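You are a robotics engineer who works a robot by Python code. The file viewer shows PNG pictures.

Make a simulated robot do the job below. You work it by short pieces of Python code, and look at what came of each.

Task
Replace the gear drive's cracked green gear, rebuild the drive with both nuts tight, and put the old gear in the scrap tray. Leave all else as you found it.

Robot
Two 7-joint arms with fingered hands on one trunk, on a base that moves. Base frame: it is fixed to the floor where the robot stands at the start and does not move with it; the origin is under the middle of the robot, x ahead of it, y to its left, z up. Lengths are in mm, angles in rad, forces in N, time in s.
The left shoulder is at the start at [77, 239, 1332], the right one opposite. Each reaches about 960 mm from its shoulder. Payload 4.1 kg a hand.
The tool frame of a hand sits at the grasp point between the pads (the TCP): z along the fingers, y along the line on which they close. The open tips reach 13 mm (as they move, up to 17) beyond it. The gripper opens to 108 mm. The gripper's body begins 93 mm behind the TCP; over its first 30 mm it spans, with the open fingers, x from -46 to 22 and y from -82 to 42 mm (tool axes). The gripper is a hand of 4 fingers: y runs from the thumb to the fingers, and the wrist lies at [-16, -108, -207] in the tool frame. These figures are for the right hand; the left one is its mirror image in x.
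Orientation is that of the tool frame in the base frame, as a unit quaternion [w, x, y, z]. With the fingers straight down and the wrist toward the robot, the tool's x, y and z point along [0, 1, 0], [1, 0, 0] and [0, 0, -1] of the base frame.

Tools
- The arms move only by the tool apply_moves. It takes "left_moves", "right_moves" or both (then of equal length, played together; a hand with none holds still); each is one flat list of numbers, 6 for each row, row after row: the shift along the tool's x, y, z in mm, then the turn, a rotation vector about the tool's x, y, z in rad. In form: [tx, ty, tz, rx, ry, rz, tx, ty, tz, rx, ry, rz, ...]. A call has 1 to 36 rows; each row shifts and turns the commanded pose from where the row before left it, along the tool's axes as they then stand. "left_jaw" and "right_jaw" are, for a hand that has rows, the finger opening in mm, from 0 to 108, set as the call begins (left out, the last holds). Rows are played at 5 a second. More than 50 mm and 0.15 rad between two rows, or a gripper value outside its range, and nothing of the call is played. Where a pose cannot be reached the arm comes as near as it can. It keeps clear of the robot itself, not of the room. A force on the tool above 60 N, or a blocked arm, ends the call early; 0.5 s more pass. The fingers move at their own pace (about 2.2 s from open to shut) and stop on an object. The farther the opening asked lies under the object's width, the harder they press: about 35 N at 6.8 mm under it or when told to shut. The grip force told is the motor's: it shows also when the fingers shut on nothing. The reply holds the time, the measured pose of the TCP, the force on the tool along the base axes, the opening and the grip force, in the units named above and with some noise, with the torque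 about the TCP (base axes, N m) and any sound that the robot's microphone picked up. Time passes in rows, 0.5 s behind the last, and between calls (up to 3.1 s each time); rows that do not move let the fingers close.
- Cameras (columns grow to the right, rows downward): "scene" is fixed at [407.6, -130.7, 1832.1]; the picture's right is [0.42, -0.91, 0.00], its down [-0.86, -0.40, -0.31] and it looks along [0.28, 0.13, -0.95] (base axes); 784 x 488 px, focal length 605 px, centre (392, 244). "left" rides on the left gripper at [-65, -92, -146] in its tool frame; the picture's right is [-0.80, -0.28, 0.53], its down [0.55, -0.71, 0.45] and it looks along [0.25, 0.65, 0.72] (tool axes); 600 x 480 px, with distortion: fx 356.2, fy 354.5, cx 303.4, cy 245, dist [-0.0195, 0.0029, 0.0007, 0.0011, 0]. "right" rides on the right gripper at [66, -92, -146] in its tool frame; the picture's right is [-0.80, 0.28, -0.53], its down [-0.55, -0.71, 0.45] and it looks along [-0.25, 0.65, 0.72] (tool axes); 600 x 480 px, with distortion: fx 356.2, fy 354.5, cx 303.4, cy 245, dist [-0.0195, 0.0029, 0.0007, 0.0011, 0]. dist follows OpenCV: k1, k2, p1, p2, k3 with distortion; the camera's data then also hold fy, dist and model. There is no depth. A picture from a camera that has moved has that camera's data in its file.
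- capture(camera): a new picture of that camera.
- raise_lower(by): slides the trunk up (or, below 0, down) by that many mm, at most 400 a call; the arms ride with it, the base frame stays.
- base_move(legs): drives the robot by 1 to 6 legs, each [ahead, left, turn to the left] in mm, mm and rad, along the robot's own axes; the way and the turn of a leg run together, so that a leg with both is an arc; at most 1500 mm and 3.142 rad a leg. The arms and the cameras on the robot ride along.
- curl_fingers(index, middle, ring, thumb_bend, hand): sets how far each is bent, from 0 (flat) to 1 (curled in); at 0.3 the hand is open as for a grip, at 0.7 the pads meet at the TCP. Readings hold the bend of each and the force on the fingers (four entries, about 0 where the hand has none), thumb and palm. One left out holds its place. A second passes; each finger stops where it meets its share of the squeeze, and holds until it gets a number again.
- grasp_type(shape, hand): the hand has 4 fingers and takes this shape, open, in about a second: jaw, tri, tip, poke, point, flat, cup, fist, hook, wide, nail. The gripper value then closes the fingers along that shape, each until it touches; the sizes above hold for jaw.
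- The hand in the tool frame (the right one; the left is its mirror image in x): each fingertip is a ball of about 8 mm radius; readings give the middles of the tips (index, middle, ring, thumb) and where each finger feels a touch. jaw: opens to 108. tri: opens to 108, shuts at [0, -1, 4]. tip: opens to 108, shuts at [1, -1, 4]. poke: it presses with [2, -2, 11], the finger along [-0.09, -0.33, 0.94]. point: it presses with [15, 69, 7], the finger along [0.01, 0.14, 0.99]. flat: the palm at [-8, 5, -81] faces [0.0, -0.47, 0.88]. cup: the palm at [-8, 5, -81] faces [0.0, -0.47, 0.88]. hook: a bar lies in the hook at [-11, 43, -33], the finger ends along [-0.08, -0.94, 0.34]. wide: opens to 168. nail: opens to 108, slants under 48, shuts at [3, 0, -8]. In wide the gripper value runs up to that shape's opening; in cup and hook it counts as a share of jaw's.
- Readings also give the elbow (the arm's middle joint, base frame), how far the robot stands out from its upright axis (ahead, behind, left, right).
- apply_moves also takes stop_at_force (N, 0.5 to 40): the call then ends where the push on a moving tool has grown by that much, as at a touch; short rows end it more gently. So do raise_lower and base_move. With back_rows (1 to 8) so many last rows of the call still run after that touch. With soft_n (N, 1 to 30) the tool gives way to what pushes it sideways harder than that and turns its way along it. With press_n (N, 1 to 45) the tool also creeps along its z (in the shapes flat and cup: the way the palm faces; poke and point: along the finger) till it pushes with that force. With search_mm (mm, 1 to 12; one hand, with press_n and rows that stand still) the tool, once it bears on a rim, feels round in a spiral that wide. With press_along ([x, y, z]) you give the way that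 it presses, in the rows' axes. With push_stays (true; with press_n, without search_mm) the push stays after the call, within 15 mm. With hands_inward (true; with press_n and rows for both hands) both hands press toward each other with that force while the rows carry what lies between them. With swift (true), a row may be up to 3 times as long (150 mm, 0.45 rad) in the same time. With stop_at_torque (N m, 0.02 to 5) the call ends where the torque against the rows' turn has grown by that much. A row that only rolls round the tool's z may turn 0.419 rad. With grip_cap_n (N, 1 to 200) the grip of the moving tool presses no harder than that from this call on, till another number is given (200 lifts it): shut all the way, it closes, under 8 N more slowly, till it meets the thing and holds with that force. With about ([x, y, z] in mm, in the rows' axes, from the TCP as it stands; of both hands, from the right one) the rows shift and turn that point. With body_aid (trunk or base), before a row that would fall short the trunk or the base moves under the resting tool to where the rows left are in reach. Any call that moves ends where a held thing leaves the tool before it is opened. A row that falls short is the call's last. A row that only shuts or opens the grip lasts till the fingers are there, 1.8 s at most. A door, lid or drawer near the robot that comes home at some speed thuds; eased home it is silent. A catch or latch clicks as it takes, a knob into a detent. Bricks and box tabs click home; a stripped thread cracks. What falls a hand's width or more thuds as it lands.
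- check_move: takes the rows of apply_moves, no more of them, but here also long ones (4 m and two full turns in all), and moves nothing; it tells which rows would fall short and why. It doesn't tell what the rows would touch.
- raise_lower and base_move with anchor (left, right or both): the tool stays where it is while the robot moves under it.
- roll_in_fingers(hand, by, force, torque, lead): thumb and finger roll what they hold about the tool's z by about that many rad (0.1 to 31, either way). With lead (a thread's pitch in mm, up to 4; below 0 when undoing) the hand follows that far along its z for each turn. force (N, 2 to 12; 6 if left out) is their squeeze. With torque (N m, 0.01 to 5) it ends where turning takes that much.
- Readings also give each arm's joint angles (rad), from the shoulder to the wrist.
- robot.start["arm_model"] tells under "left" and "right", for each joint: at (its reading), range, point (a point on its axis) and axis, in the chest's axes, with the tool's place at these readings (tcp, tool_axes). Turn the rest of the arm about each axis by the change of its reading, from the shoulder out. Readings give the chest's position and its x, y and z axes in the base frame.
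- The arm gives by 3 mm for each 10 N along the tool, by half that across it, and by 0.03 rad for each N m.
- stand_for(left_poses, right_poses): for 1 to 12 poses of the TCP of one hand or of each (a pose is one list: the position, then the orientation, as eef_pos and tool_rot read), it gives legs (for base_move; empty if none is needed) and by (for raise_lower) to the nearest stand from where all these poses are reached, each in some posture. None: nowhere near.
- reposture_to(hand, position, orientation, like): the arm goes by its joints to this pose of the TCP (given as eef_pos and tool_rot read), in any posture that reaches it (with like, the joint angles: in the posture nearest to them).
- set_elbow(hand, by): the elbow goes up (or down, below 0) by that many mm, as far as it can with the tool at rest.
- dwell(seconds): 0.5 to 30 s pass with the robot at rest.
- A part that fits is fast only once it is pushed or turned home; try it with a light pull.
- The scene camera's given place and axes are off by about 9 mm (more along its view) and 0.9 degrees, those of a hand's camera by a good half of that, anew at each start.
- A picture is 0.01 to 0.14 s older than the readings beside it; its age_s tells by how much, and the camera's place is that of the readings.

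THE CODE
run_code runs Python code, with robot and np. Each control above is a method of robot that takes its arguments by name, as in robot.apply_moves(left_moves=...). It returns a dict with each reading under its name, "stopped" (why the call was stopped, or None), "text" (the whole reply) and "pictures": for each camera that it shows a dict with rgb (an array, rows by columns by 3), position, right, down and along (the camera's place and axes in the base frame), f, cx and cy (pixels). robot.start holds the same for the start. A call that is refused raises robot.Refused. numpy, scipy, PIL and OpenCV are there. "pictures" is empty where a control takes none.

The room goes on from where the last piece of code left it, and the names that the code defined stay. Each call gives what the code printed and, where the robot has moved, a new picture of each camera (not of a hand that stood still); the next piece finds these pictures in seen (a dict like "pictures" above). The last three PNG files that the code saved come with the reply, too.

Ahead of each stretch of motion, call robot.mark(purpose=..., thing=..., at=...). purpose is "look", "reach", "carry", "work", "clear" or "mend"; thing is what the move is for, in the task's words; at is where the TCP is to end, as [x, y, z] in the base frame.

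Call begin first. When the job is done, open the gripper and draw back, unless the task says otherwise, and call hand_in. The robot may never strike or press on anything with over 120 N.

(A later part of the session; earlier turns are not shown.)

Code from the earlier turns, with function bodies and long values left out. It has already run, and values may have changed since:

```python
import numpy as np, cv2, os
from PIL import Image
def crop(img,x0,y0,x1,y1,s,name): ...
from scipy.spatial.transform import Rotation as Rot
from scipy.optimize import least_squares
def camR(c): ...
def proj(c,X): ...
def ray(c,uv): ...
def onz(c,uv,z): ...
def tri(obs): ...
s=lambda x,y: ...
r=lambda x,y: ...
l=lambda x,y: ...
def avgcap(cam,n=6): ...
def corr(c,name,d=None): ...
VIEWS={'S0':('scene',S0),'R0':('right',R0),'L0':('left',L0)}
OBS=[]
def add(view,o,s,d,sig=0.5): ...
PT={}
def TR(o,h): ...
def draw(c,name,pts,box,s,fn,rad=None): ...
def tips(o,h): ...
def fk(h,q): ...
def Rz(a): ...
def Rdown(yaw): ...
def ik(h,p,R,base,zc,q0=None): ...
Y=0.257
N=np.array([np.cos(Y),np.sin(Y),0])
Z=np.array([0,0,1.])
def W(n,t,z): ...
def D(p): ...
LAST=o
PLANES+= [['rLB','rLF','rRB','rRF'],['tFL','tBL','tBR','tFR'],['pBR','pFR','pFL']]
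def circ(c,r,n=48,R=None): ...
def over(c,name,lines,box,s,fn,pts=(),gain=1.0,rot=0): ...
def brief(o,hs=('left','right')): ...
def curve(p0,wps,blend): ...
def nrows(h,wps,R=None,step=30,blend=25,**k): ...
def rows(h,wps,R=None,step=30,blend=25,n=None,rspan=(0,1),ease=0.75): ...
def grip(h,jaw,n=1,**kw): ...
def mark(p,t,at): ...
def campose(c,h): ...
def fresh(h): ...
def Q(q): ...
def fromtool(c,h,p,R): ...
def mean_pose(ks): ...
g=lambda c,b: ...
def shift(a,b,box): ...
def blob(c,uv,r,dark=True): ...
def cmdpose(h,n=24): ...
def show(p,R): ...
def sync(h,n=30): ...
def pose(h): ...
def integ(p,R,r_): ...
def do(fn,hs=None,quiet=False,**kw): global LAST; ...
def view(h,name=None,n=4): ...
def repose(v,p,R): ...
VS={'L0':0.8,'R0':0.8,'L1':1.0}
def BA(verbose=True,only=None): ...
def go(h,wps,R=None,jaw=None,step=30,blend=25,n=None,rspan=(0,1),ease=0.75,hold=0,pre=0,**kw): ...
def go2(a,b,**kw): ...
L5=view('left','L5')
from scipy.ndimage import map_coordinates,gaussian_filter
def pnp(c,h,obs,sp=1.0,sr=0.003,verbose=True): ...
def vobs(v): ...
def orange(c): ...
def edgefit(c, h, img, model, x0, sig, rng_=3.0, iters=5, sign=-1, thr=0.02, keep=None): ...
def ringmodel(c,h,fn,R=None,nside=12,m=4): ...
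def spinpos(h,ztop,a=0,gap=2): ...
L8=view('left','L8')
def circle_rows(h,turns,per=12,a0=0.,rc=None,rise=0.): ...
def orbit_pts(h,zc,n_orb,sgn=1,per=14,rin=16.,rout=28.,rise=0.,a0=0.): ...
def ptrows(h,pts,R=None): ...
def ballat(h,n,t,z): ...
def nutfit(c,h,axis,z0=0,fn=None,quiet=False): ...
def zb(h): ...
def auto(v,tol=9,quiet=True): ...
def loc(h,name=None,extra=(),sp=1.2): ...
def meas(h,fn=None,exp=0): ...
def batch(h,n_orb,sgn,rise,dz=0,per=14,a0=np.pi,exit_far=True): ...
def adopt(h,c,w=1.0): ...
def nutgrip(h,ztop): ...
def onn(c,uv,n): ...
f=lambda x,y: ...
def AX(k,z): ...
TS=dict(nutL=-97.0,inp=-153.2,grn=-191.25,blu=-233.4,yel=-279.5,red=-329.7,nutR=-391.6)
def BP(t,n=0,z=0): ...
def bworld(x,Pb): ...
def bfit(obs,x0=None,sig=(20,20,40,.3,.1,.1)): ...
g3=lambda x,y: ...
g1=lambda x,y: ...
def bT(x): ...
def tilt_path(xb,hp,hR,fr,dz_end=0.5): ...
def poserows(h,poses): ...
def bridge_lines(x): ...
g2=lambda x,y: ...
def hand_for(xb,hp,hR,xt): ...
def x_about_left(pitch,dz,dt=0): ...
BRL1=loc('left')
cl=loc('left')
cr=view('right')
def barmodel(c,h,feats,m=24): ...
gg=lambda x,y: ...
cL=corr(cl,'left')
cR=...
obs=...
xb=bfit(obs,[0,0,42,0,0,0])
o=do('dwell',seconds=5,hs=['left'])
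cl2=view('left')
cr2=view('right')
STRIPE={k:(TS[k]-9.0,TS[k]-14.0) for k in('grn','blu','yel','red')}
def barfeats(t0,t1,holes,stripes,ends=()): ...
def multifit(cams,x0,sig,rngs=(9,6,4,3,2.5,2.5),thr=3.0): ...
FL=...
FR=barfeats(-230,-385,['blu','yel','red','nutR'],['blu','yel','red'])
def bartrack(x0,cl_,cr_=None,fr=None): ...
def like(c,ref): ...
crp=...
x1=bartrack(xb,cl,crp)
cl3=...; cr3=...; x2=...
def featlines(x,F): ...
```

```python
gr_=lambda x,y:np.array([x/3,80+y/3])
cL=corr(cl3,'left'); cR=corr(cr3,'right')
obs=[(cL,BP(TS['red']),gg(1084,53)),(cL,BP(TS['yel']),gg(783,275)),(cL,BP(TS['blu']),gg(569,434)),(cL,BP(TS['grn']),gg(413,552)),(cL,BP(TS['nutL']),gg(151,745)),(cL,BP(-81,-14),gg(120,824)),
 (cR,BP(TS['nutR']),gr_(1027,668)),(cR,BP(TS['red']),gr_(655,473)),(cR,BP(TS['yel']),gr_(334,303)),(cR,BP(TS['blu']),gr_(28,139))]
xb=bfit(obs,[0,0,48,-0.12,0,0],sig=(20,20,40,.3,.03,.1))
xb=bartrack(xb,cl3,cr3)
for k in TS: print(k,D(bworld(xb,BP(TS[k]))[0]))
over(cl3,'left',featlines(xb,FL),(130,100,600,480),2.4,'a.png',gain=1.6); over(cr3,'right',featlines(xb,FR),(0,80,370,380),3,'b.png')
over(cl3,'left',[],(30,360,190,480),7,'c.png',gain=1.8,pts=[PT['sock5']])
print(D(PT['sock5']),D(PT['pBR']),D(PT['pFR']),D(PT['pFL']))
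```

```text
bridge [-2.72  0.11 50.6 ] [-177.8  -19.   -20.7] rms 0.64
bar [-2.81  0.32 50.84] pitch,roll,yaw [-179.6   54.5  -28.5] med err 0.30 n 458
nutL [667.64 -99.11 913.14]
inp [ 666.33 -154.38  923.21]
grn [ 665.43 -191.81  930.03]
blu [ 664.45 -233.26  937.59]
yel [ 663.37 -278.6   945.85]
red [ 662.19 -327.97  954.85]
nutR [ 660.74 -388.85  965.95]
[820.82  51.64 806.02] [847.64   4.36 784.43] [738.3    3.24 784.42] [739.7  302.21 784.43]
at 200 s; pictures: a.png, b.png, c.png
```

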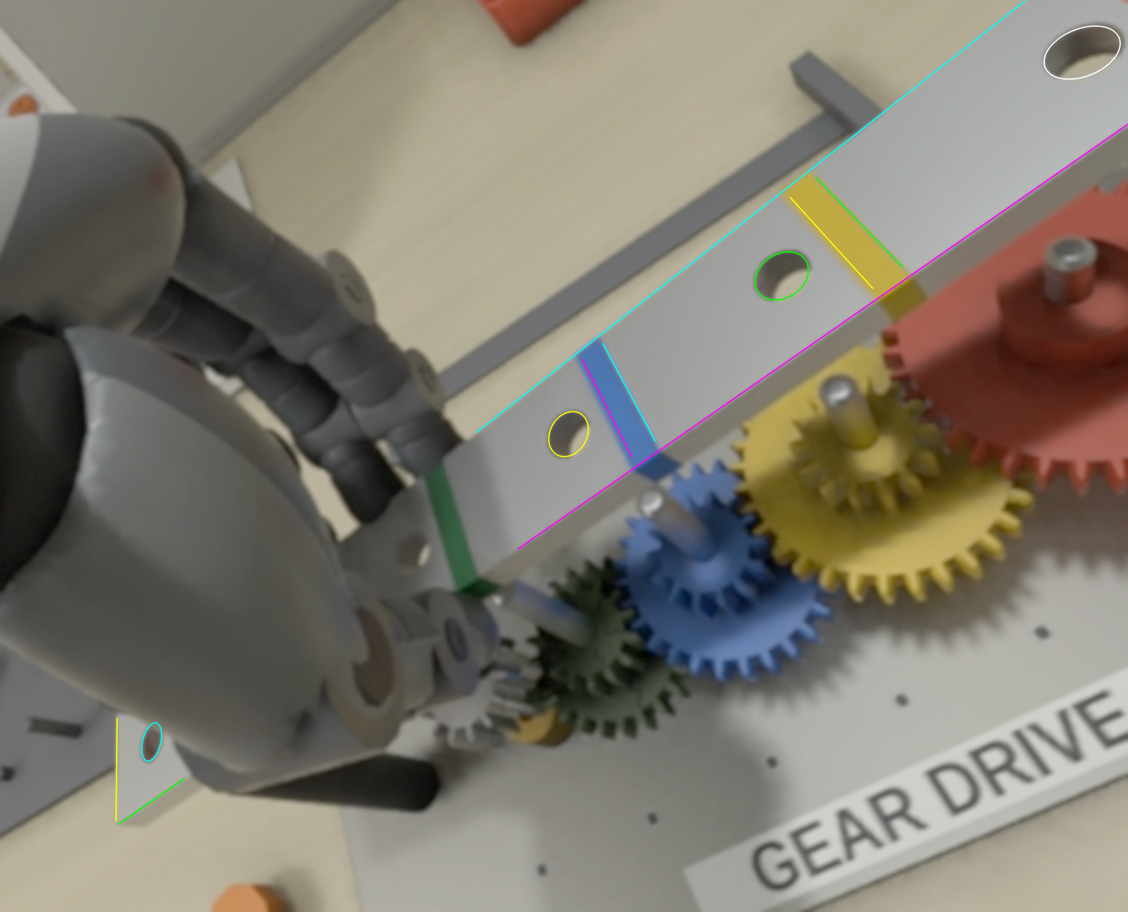

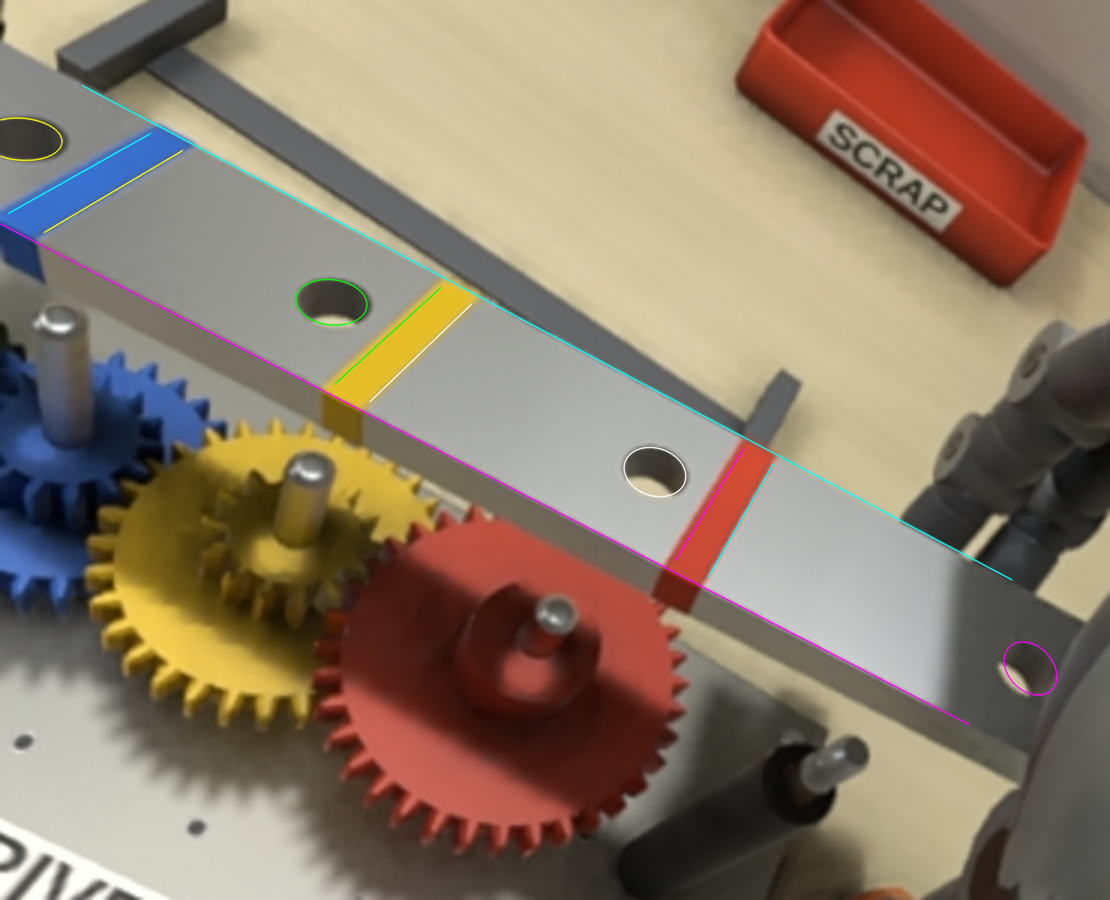

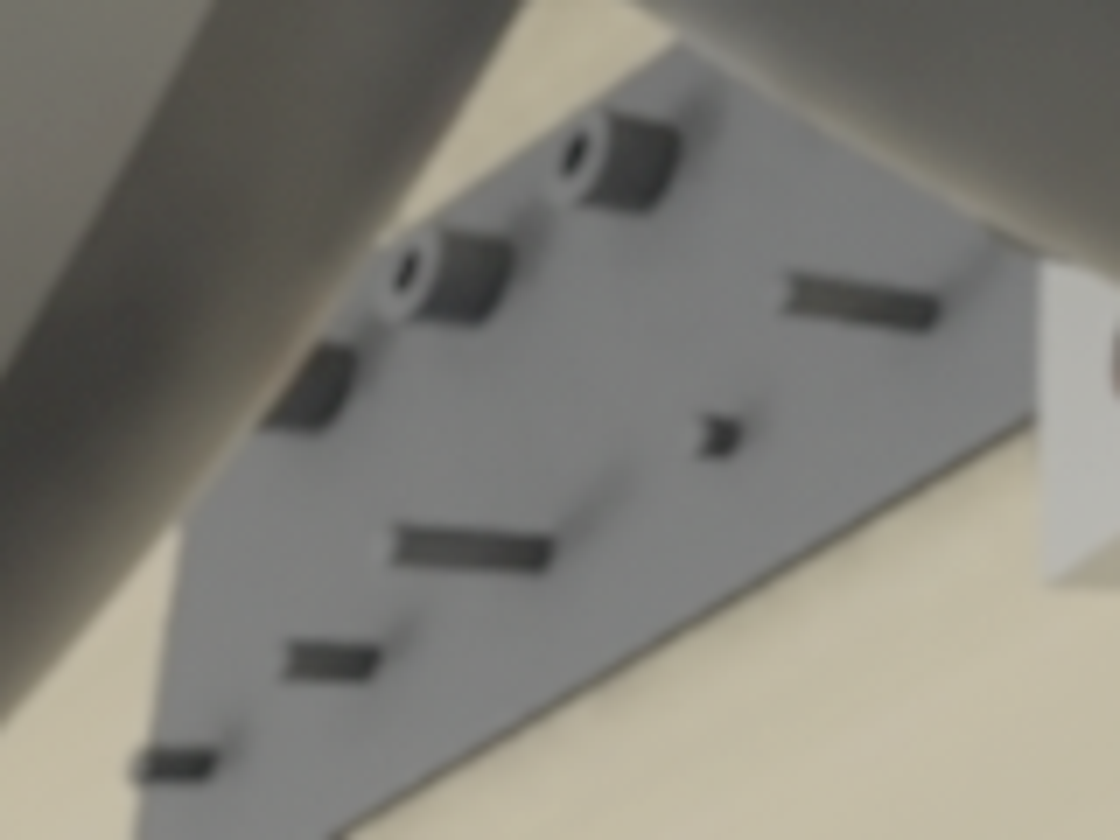

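```python
adopt('right',crp,0.6)
e=bworld(xb,BP(TS['nutR'],0,-4))[0]; tgt=e+3.6*Z+1.0*N
mark('mend','bridge',tgt)
o=go('right',[tgt],Rdown(Y-0.025),jaw=52,n=4)
o=grip('right',0,grip_cap_n=15)
o=do('curl_fingers',hand='left',ring=0.3)
print(o['right_wrist_force'],o['right_finger forces'],o['left_bend'])
```

```text
t 201.4 stopped: None
  right ntz [ 662.79 -388.22  967.1 ] rot(n,t,z) [  1  -2 -19] F(n,t,z) [ 0.02 -0.73 -0.6 ] Tq [-0.   -0.01 -0.01] w 52.0 g 0.1
    ff [0.0, 0.0, 0.1, 0.0, 0.0, 0.0] tips [[8.8, 34.1, 4.3], [-9.0, 33.7, 5.2], [-26.9, -8.0, -60.5], [-2.7, -34.4, 3.0]] q [0.003, 0.524, -0.394, 2.438, 0.126, -1.651, 0.661]
  > left_touch: [[-9.0, 12.8, 3.6], [10.1, 14.3, 4.2], [25.9, 13.5, 5.6], [1.5, -14.3, 2.3]]
  > right joints allow a turn about the tool's z of: [0.524, -4.712]
  CMD right [ 661.51 -389.57  965.62] rot [  0.  -0. -25.]
t 203.3 stopped: None
  right ntz [ 662.69 -388.61  967.1 ] rot(n,t,z) [  0   0 -19] F(n,t,z) [ 0.96 -0.67  0.6 ] Tq [-0.03  0.01 -0.02] w 21.0 g 15.0
    ff [6.8, 8.0, 0.1, 0.0, 14.1, 0.1] tips [[10.2, 18.1, 3.5], [-8.8, 17.2, 4.8], [-27.7, -7.2, -64.4], [-0.9, -20.8, 3.3]] q [0.003, 0.524, -0.393, 2.438, 0.127, -1.653, 0.661]
  > left_mean force: [-0.45, 0.21, -0.19]
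  > left_touch: [[-9.0, 12.5, 4.1], [10.1, 14.0, 3.7], [26.0, 14.1, 6.4], [1.0, -15.4, 3.3]]
  > right_mean force: [0.43, -0.03, -0.03]
  > right_touch: [[10.4, 12.2, 4.9], [-9.3, 11.7, 4.0], -, [-0.6, -15.6, 3.0]]
  > right joints allow a turn about the tool's z of: [0.524, -4.712]
  CMD right [ 661.51 -389.57  965.62] rot [  0.  -0. -25.]
t 204.6 stopped: None
  left ntz [ 667.65 -193.87  928.3 ] rot(n,t,z) [6 2 1] F(n,t,z) [-0.82  0.42 -1.5 ] Tq [-0.08  0.01 -0.05] w 23.7 g 25.6
    ff [14.7, 10.7, 0.0, 0.1, 25.6, 0.1] tips [[-9.2, 17.0, 4.1], [9.4, 18.2, 4.5], [26.3, 61.9, -0.1], [0.7, -19.3, 2.7]] q [0.429, 0.07, -1.11, 1.946, -0.206, -1.822, 1.166]
  > left_mean force: [-0.46, 0.24, -1.55]
  > left_touch: [[-8.9, 12.4, 4.2], [10.1, 13.8, 4.2], -, [0.7, -15.2, 2.4]]
  > right_mean force: [0.43, 0.01, 0.19]
  > right_touch: [[9.8, 11.8, 4.3], [-8.9, 12.2, 4.3], -, [-0.9, -15.6, 2.9]]
  CMD left [ 667.03 -192.7   929.32] rot [0. 0. 0.]
[0.9, 0.1, -0.1] [7.0, 8.2, 0.0, 0.0, 14.7, 0.1] [0.63, 0.62, 0.3, 0.61]
at 205 s; pictures: scene, right, left
```

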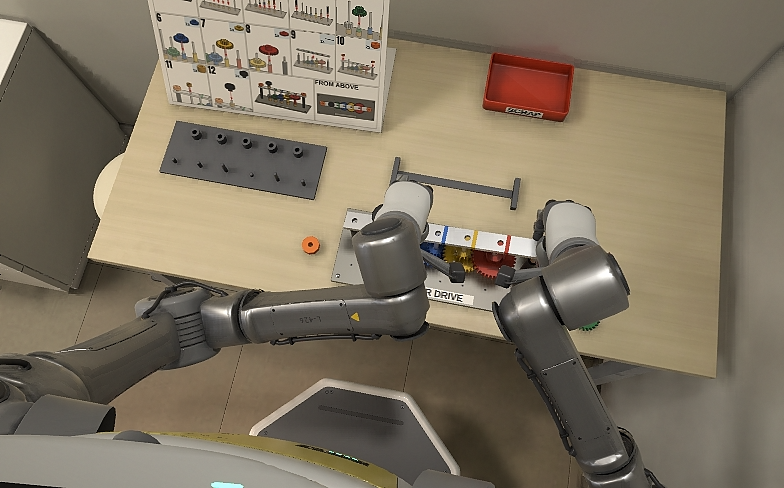

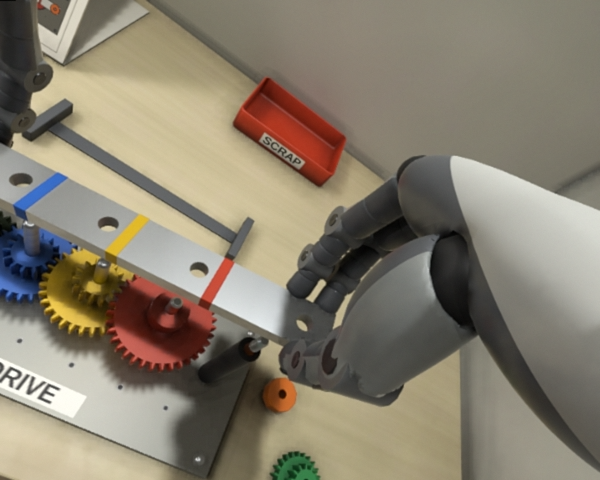

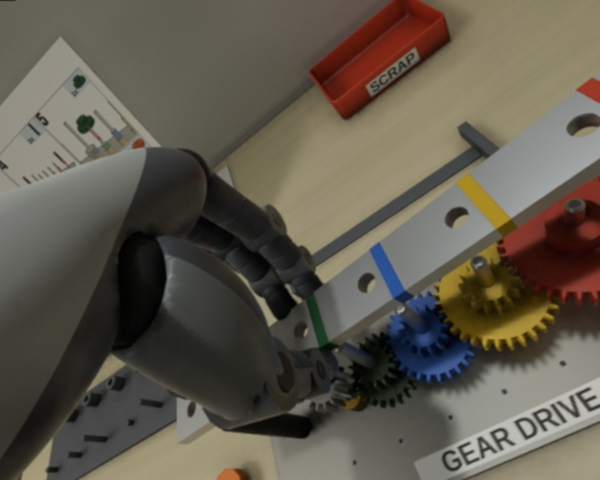

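```python
pl,Rl=pose('left'); pr,Rr=pose('right')
dist=np.linalg.norm((pr-1.0*Z)-pl); dirv=(pr-pl)*[1,1,0]; dirv/=np.linalg.norm(dirv); OFF=dirv*dist+1.0*Z; print(D(OFF))
SOCK=PT['sock5'].copy()
end=W(D(SOCK)[0]-1.1,D(SOCK)[1]-39,920)
def both(wps,n,blend=30,ease=0.75,lev=None,hold=0,**kw):
    rl=rows('left',wps,n=n,blend=blend,ease=ease); p,R=pose('left'); pr_,Rr_=pose('right'); off0=pr_-p; ptsr=[]
    for i,x in enumerate(np.array(rl).reshape(-1,6)):
        p=p+R@x[:3]; w=1 if lev is None else min(1,(i+1)/lev); w=w*w*(3-2*w); of=off0+(OFF-off0)*w
        if lev is not None: of=of/np.linalg.norm(of)*(np.linalg.norm(off0)*(1-w)+np.linalg.norm(OFF)*w)
        ptsr.append(p+(of if lev is not None else off0))
    kw.update(left_moves=rl+[0.]*6*hold,right_moves=ptrows('right',ptsr)+[0.]*6*hold); return kw
kw=both([pl+18*Z,pl+W(50,15,20),end+W(-15,-25,22),end],24,lev=6,blend=25,hold=1)
print(robot.check_move(left_moves=kw['left_moves'],right_moves=kw['right_moves'])['text'])
mark('carry','bridge',end)
o=do('apply_moves',**kw)
```

```text
[  -5.61 -200.      1.  ]
every row is in reach
left fingertips at the last pose, as now bent (base frame): [[808.0, 216.0, 917.0], [805.0, 235.0, 917.0], [843.0, 261.0, 921.0], [770.0, 216.0, 918.0]]
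right fingertips at the last pose, as now bent (base frame): [[849.0, 40.0, 916.0], [854.0, 20.0, 917.0], [837.0, -1.0, 992.0], [814.0, 20.0, 918.0]]
t 210.8 stopped: None
  left ntz [819.08  12.52 919.9 ] rot(n,t,z) [ 6 -1  0] F(n,t,z) [-0.44 -0.09 -2.8 ] Tq [ 0.07 -0.01 -0.04] w 23.8 g 25.8
    ff [13.6, 12.0, 0.1, 0.0, 26.2, 0.1] tips [[-9.2, 17.0, 4.1], [10.2, 18.2, 3.5], [26.3, 61.9, -0.1], [0.7, -19.3, 2.7]] q [0.471, 0.463, -0.756, 1.892, 0.147, -1.468, 0.942]
  right ntz [ 814.54 -186.15  919.4 ] rot(n,t,z) [  1  -2 -19] F(n,t,z) [1.04 0.04 1.7 ] Tq [ 0.05 -0.01 -0.09] w 21.4 g 15.2
    ff [7.0, 8.3, 0.0, 0.1, 14.9, 0.0] tips [[9.5, 17.3, 3.3], [-7.8, 16.4, 4.1], [-26.6, -4.1, -71.4], [-1.7, -22.6, 2.9]] q [0.459, 0.22, -0.719, 1.805, -0.026, -1.555, 0.89]
  > left_touch: [[-8.4, 13.7, 4.2], [9.8, 13.4, 2.5], -, [1.4, -14.6, 2.8]]
  > right_touch: [[10.3, 12.2, 4.3], [-8.2, 11.2, 4.0], -, [-1.6, -17.1, 3.1]]
  > left joints allow a turn about the tool's z of: [4.189, -0.524]
  > right joints allow a turn about the tool's z of: [0.524, -4.189]
  CMD left [819.72  12.64 920.  ] rot [0. 0. 0.]
  CMD right [ 814.12 -187.36  921.  ] rot [  0.  -0. -25.]
at 211 s; pictures: scene, right, left
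```

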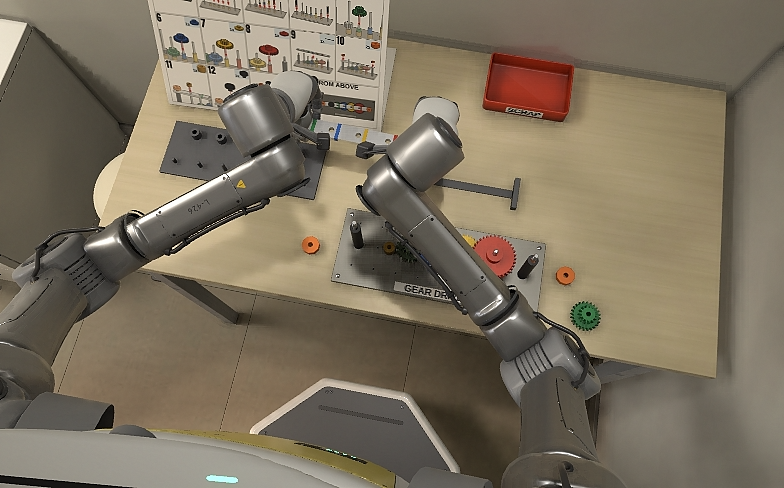

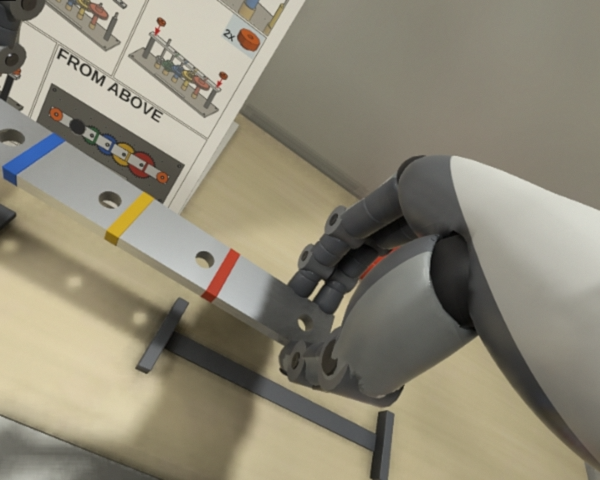

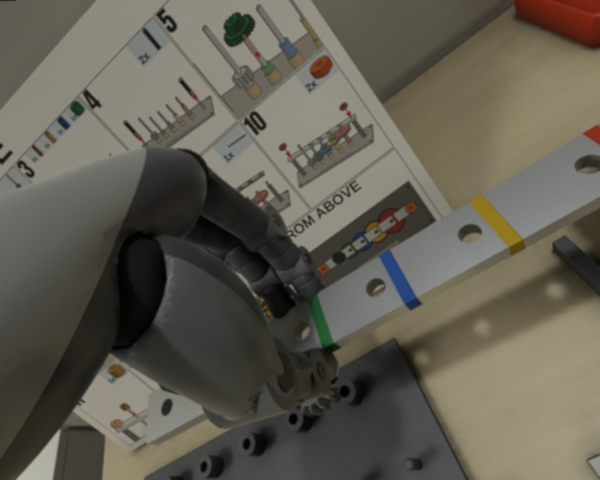

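```python
sync('left'); sync('right')
cl=view('left','L13'); cr=view('right'); VS['L13']=0.6
pl,_=pose('left'); x0=np.r_[D(pl)-[667,-193,887.4],0,0,-0.028]; x0[0]-=0.028*51
xb=bartrack(x0,cl,cr)
Rb,ob=bT(xb); hole=bworld(xb,BP(TS['inp'],0,-4))[0]; print('hole',D(hole))
def shaftlines(hole,ax):
    Rt=Rot.align_vectors([ax],[Z])[0].as_matrix()
    return [circ(hole+ax*(829-884.7),16,R=Rt),circ(hole+ax*(815-884.7),16,R=Rt),circ(hole+ax*(789-884.7),3,R=Rt)]
over(cl,'left',shaftlines(hole,Rb@Z)+[circ(SOCK,10),circ(SOCK,4.5)],(280,340,400,440),10,'a.png',gain=1.9)
over(cl,'left',[],(280,340,400,440),10,'b.png',gain=1.9)
over(cl,'left',featlines(xb,FL),(130,100,600,480),2.6,'c.png',gain=1.6,pts=[PT[k] for k in PT])
```

```text
bar [148.96 205.27  32.78] pitch,roll,yaw [ 12.3  11.3 -28.1] med err 0.31 n 449
hole [818.48  52.07 918.59]
Traceback (most recent call last):
  File "code67", line 12, in <module>
    over(cl,'left',featlines(xb,FL),(130,100,600,480),2.6,'c.png',gain=1.6,pts=[PT[k] for k in PT])
    ~~~~^^^^^^^^^^^^^^^^^^^^^^^^^^^^^^^^^^^^^^^^^^^^^^^^^^^^^^^^^^^^^^^^^^^^^^^^^^^^^^^^^^^^^^^^^^^
  File "code11", line 16, in over
    u=(proj(cc,X)[0]-[x0,y0])*s; cv2.drawMarker(im,tuple(int(round(a)) for a in u),(255,0,255),cv2.MARKER_CROSS,10,1)
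                                 ~~~~~~~~~~~~~~^^^^^^^^^^^^^^^^^^^^^^^^^^^^^^^^^^^^^^^^^^^^^^^^^^^^^^^^^^^^^^^^^^^^^^
cv2.error: OpenCV(4.12.0) :-1: error: (-5:Bad argument) in function 'drawMarker'
> Overload resolution failed:
>  - Can't parse 'position'. Sequence item with index 0 has a wrong type
>  - Can't parse 'position'. Sequence item with index 0 has a wrong type
at 211 s; pictures: scene, a.png, b.png
```

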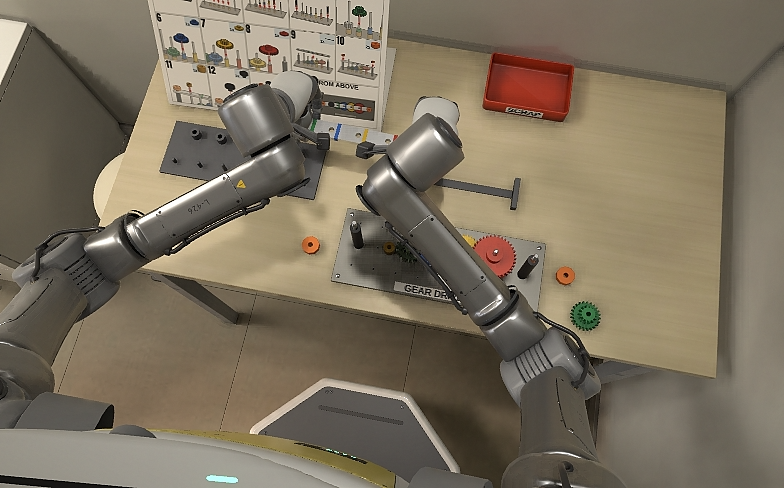

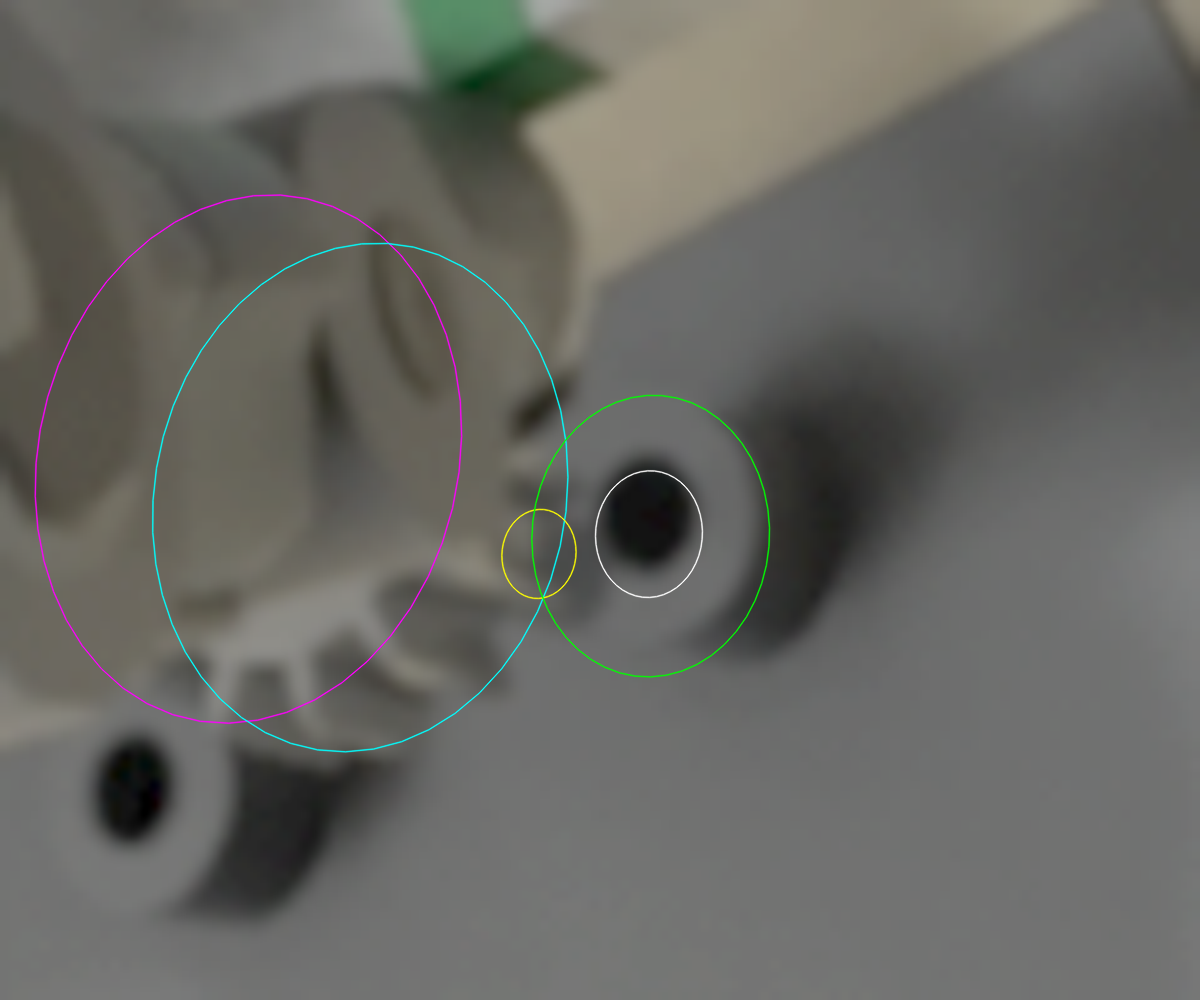

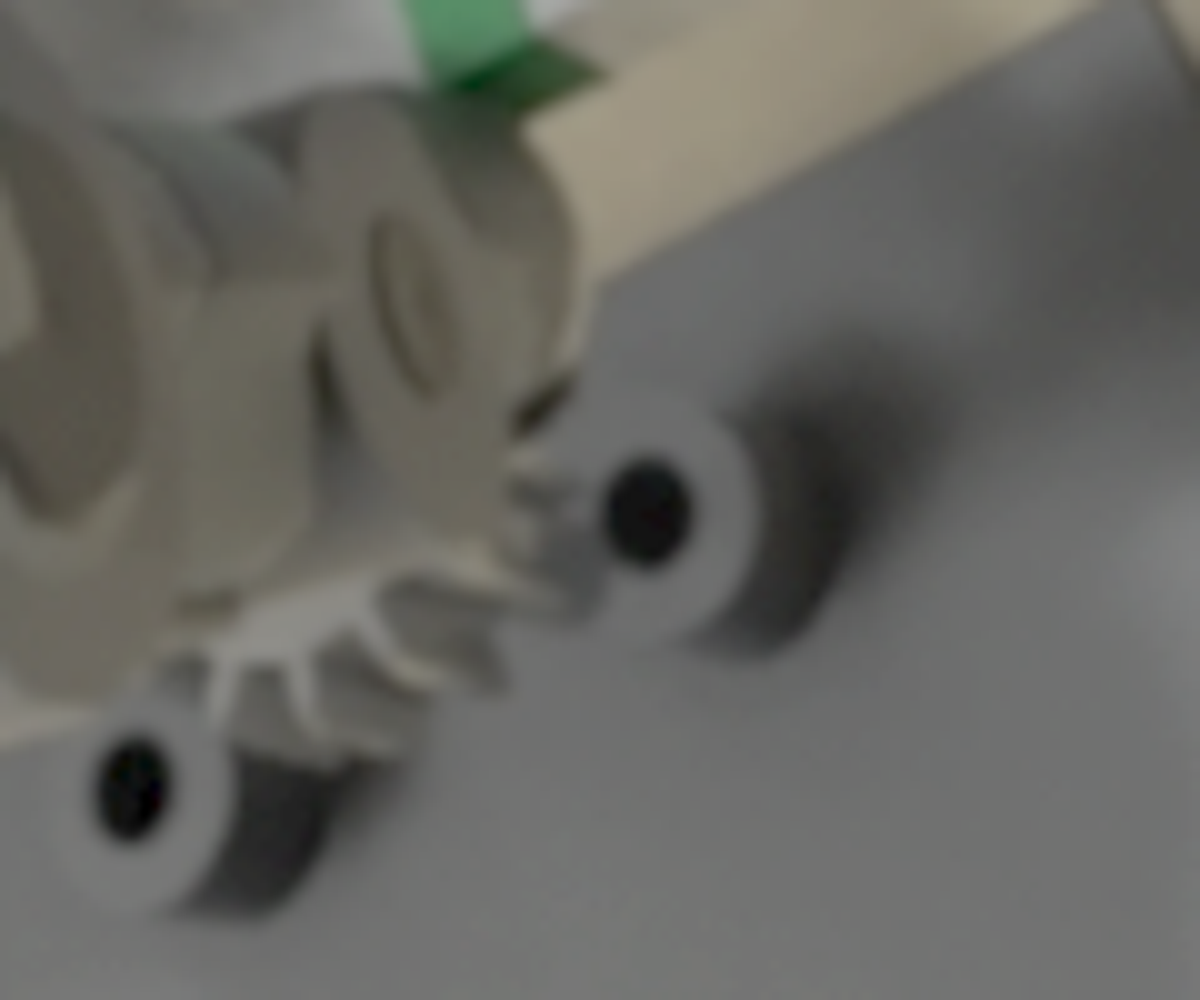

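```python
def over(c,name,lines,box,s,fn,pts=(),gain=1.0):
    x0,y0,x1,y1=box
    rgb=c['rgb'][y0:y1,x0:x1]
    if gain!=1: rgb=(255*np.clip((rgb/255.),0,1)**(1/gain)).astype(np.uint8)
    im=np.array(Image.fromarray(rgb).resize((int((x1-x0)*s),int((y1-y0)*s)),Image.BICUBIC))
    cc=corr(c,name); cols=[(255,0,255),(0,255,255),(255,255,0),(0,255,0),(255,255,255)]
    for i,L in enumerate(lines):
        u=(proj(cc,L)-[x0,y0])*s-0.5
        if abs(u).max()<2e4: cv2.polylines(im,[np.round(u*16).astype(np.int32)],False,cols[i%5],1,cv2.LINE_AA,4)
    for X in pts:
        u=(proj(cc,X)[0]-[x0,y0])*s
        if abs(u).max()<2e4 and (X-cc['position'])@cc['along']>20: cv2.drawMarker(im,tuple(int(round(a)) for a in u),(255,0,255),cv2.MARKER_CROSS,10,1)
    Image.fromarray(im).save(fn)
add('L13',(280,340),10,dict(sock5=(648,513),sock4=(133,788)),0.3)
add('S0',(150,110),6,dict(sock4=(726,214),sock3=(573,187),sock2=(420,160)),0.5)
over(cl,'left',[],(130,320,480,480),3.6,'a.png',gain=1.8,pts=[PT[k] for k in PT])
over(L8,'left',[],(60,360,200,480),7,'b.png',gain=1.9)
over(L5,'left',[],(85,380,225,480),7,'c.png',gain=1.9)
```

```text
at 211 s; pictures: a.png, b.png, c.png
```

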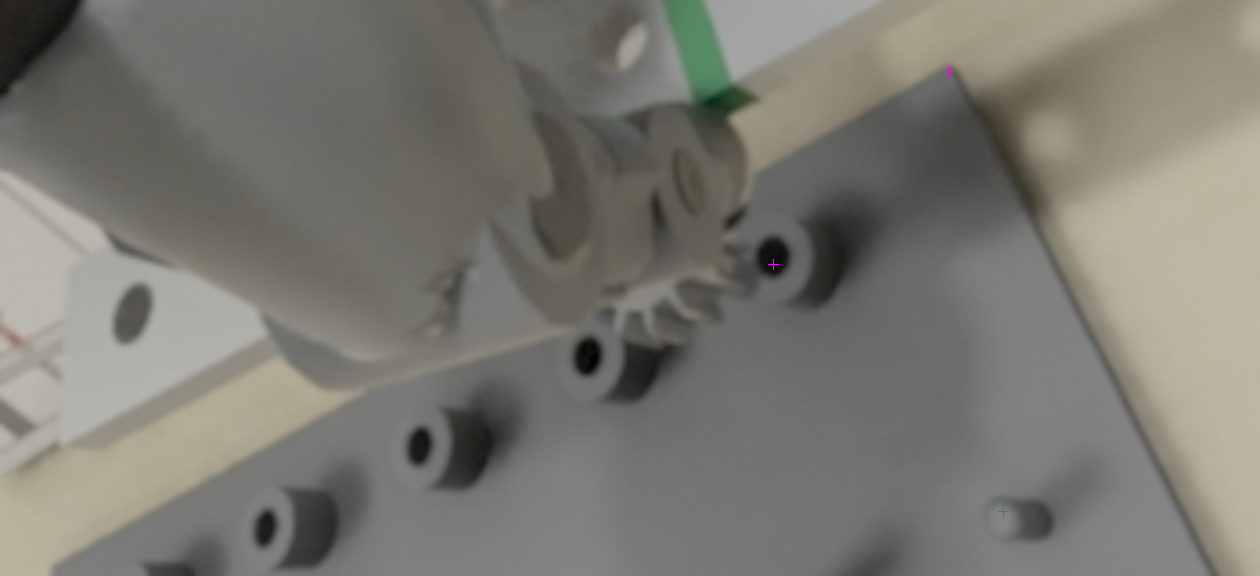

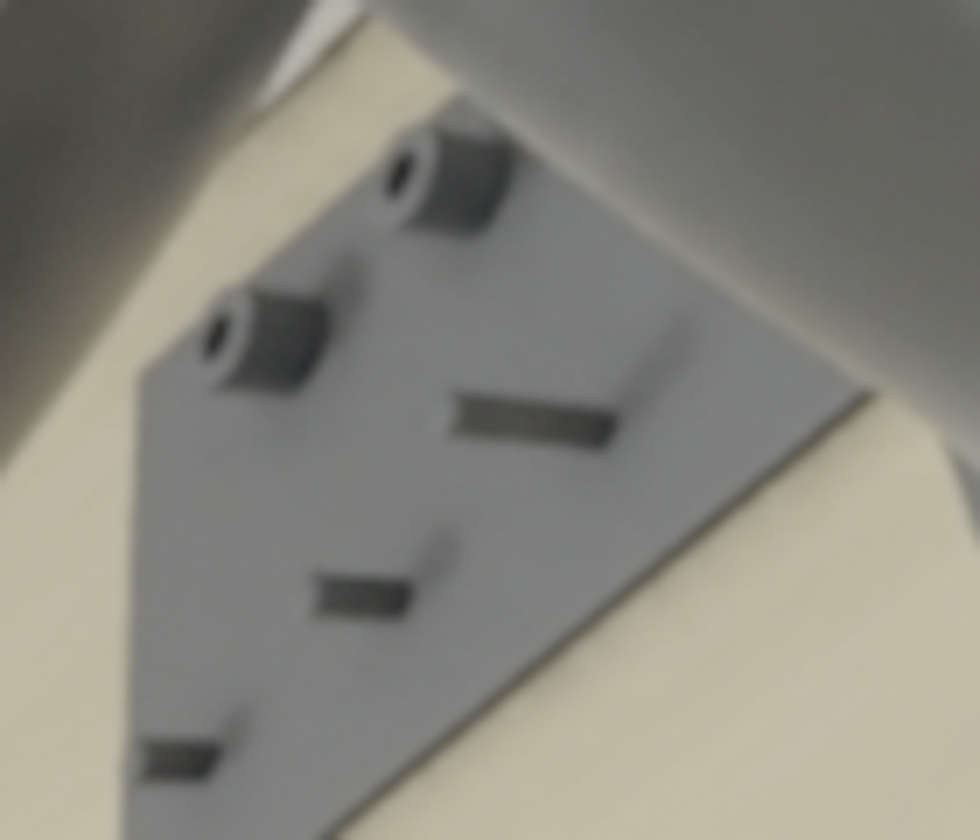

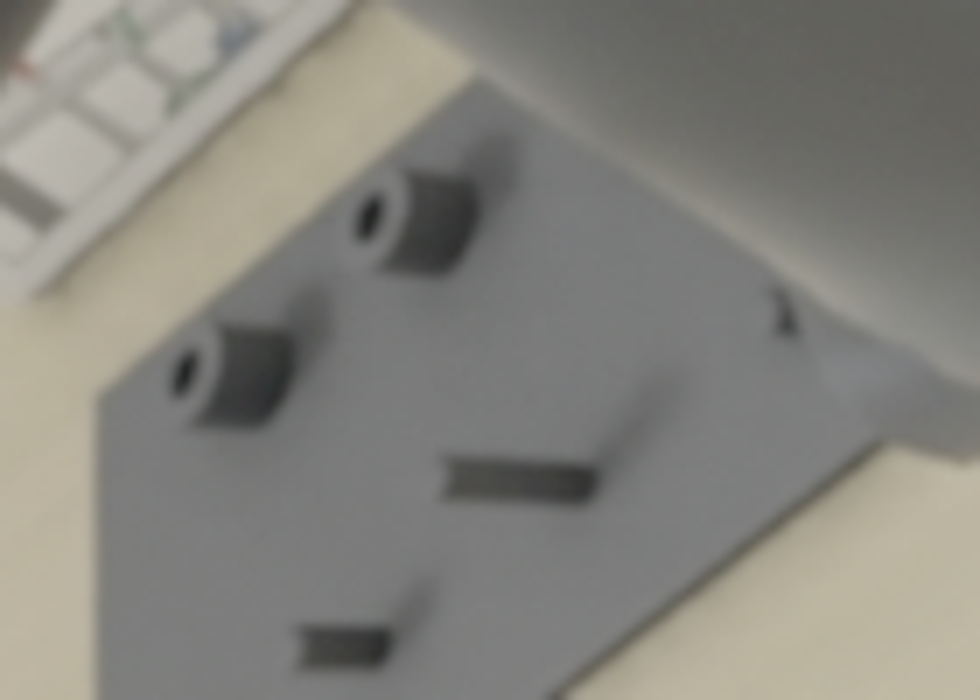

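```python
add('L13',(130,320),3.6,dict(sock3=(419,446),sock2=(265,528),pBR=(952,66),pBL=(52,568)),0.4)
add('L13',(130,320),3.6,dict(peg6=(1002,518)),0.8)
add('L8',(60,360),7,dict(sock2=(399,176),sock1=(216,337),pBL=(139,380)),0.4)
add('L5',(85,380),7,dict(sock2=(369,217),sock1=(184,374),pBL=(98,403)),0.4)
add('S0',(150,110),6,dict(sock1=(267,133),pBL=(159,66)),0.6)
PLANES.append(['sock%d'%i for i in range(1,6)]); [pl_.append('pBL') for pl_ in PLANES if 'pFL' in pl_]
for v in('R11',): OBS[:]=[q for q in OBS if q[0]!=v]; VIEWS.pop(v)
sd=BA(only=['sock1','sock2','sock3','sock4','sock5','pBR','pBL','peg6','nutL','nutR','h1'])
clp=pnp(cl,'left',vobs('L13'),sp=0.6); cL=corr(clp,'left')
xb=bartrack(xb,clp,cr); Rb,ob=bT(xb); hole=bworld(xb,BP(TS['inp'],0,-4))[0]; print('hole',D(hole))
uvt=np.array([280+55.5,340+56.8])
for dz in(0,2): print('tip',D(onz(cL,uvt,hole[2]-95.7+dz)))
print('socket',D(onz(cL,(280+64.8,340+51.3),PT['sock5'][2])),'rigid tip',D(hole-Rb@Z*95.7))
```

```text
S0 rms 0.22 [] 
R0 rms 0.32 [] [-0.2  1.2 -0.2  2.1  0.5 -0.5]
L0 rms 0.36 [('knob', [-1.5, 0.2])] [-0.4 -0.3  0.3  1.  -0.4  0.6]
R1 rms 0.23 [] [ 0.1  0.1  0.4 -0.2  2.   0. ]
L1 rms 0.30 [] [ 0.6 -0.4 -1.4  0.8  0.3  0.2]
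L2 rms 0.25 [] [-0.  -0.1 -0.  -0.  -0.4  1.7]
L3 rms 0.14 [] [-0.1 -0.1  0.   0.6 -0.1  0.6]
L4 rms 0.08 [] [0.  0.1 0.  0.2 0.2 1. ]
L5 rms 0.17 [] [-0.1  0.1  0.5 -0.4 -0.5 -2.5]
R2 rms 0.26 [] [ 0.1 -0.2  0.1  0.2  0.6  0.6]
L6 rms 0.20 [] [-0.2 -0.2  0.1  0.  -1.1 -0.5]
L7 rms 0.27 [] [-0.1  0.5 -0.7 -0.1  0.8  0.1]
R4 rms 0.07 [] [-0.6 -0.4  0.2  0.2 -0.2  0.4]
R5 rms 0.26 [] [ 0.1 -0.2 -0.5 -1.7 -1.5 -0.4]
R6 rms 0.09 [] [-0.7 -0.  -0.4 -0.2 -1.4  0.4]
L8 rms 0.10 [] [ 0.3  0.2 -0.4 -1.3 -0.8 -0.7]
L10 rms 0.15 [] [ 0.1  0.1 -0.7  0.1  0.2  0. ]
R10 rms 0.24 [] [-0.   0.1 -0.6 -0.5 -0.2 -0. ]
L11 rms 0.09 [] [ 0.5 -0.2  0.2  0.3  0.6 -1.1]
L12 rms 0.02 [] [ 0.1  0.  -0.  -0.1  0.2 -0.1]
L13 rms 0.21 [] [-0.   0.4  0.  -0.4  0.1  0.4]
scene [-2.6   5.32  6.3 ] [-0.19 -0.74 -0.51] sd [2.61 2.74 1.77] [0.15 0.14 0.1 ]
left [ 0.53 -2.64  4.83] [ 0.41 -0.49  0.01] sd [0.59 0.53 1.12] [0.09 0.1  0.09]
right [-1.18 -2.4  -8.68] [-0.01 -0.07  0.43] sd [0.62 0.58 1.15] [0.1  0.09 0.09]
sock1 [822.93 251.42 804.13] [1.24 1.8  1.5 ]
sock2 [822.66 201.51 804.15] [1.13 1.51 1.49]
sock3 [822.52 151.75 804.13] [1.1  1.33 1.5 ]
sock4 [822.53 101.92 804.13] [1.06 1.14 1.51]
sock5 [822.41  52.08 804.13] [1.05 0.97 1.51]
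pBR [846.9    3.03 786.04] [1.09 0.89 1.41]
pBL [847.2  301.72 786.07] [1.26 1.85 1.42]
peg6 [763.57  28.43 802.13] [1.07 1.38 3.09]
nutL [667.15 -97.03 904.87] [0.81 0.6  1.01]
nutR [ 666.75 -391.54  904.85] [0.91 0.52 0.99]
h1 [627.84 -91.81 789.03] [0.8  0.59 1.07]
pnp left 7 pts: shift [-0.29  0.25 -0.22] rot [ 0.5  0.7 -0.3] rms 0.21 -> [818.99  12.82 920.66] rot [ 2.1  0.1 -0.7]
bar [148.59 205.64  32.82] pitch,roll,yaw [  9.9  11.3 -28.5] med err 0.30 n 448
hole [818.14  52.44 918.41]
tip [815.64  52.71 822.71]
tip [814.95  51.83 824.71]
socket [822.42  52.05 804.13] rigid tip [817.08  53.4  822.72]
at 211 s; pictures: none, as the robot has not moved
```

```python
pl,_=pose('left'); tgt=pl+W(6.8,-0.8,-14.5)
mark('carry','bridge',tgt)
o=do('apply_moves',**both([tgt],4,hold=2))
cl=view('left'); cr=view('right')
def sockobs(c):
    cc=corr(c,'left'); out=[]
    for k in('sock4','sock3','sock2'):
        u=proj(cc,PT[k])[0]; b=blob(c,u,7)
        if b is not None: out.append((PT[k],b,0.4))
    return out
ob_=sockobs(cl); clp=pnp(cl,'left',ob_,sp=0.8) if ob_ else cl
x0=xb.copy(); x0[:3]+=[6.8,-0.8,-14.5]; xb=bartrack(x0,clp,cr); Rb,ob=bT(xb); hole=bworld(xb,BP(TS['inp'],0,-4))[0]; print('hole',D(hole))
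S5=PT['sock5']
over(clp,'left',shaftlines(hole,Rb@Z)+[circ(S5,9.5),circ(S5,4.3)],(280,340,400,440),10,'a.png',gain=1.9)
over(clp,'left',[],(280,340,400,440),10,'b.png',gain=1.9)
```

```text
t 212.5 stopped: None
  left ntz [826.62  11.67 906.8 ] rot(n,t,z) [ 3  0 -2] F(n,t,z) [-0.55 -1.72 -3.  ] Tq [ 0.05  0.02 -0.05] w 23.8 g 26.1
    ff [13.8, 12.1, 0.0, 0.0, 26.2, 0.0] tips [[-9.2, 17.0, 4.1], [10.2, 18.2, 3.5], [26.3, 61.9, -0.1], [0.7, -19.3, 2.7]] q [0.471, 0.452, -0.763, 1.841, 0.138, -1.424, 0.941]
  right ntz [ 820.97 -187.22  906.1 ] rot(n,t,z) [  1  -2 -19] F(n,t,z) [0.62 1.18 0.9 ] Tq [ 0.06 -0.02 -0.02] w 21.5 g 15.2
    ff [6.2, 8.9, 0.1, 0.1, 14.9, 0.1] tips [[8.7, 17.0, 3.6], [-7.7, 16.7, 4.7], [-26.6, -4.1, -71.4], [-1.7, -22.6, 2.9]] q [0.454, 0.22, -0.719, 1.759, -0.028, -1.506, 0.892]
  > left_mean force: [0.14, -1.78, -2.33]
  > left_touch: [[-9.0, 12.7, 3.9], [9.7, 12.7, 3.1], -, [0.9, -15.7, 3.5]]
  > right_mean force: [0.05, 1.92, 0.7]
  > right_touch: [[8.7, 12.3, 4.2], [-7.9, 11.7, 4.3], -, [-0.5, -16.1, 3.4]]
  > left joints allow a turn about the tool's z of: [4.014, -0.524]
  > right joints allow a turn about the tool's z of: [0.524, -4.189]
  CMD left [826.08  11.77 906.38] rot [0. 0. 0.]
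  CMD right [ 821.18 -187.63  905.81] rot [  0.  -0. -25.]
pnp left 2 pts: shift [0.23 0.01 0.17] rot [ 0.5 -0.3 -0.3] rms 0.07 -> [826.31  11.77 906.55] rot [ 2.1 -1.3 -0.8]
bar [155.88 204.49  18.55] pitch,roll,yaw [ 12.8  11.5 -29.1] med err 0.30 n 451
hole [825.49  51.3  904.4 ]
at 213 s; pictures: scene, right, left, a.png, b.png
```

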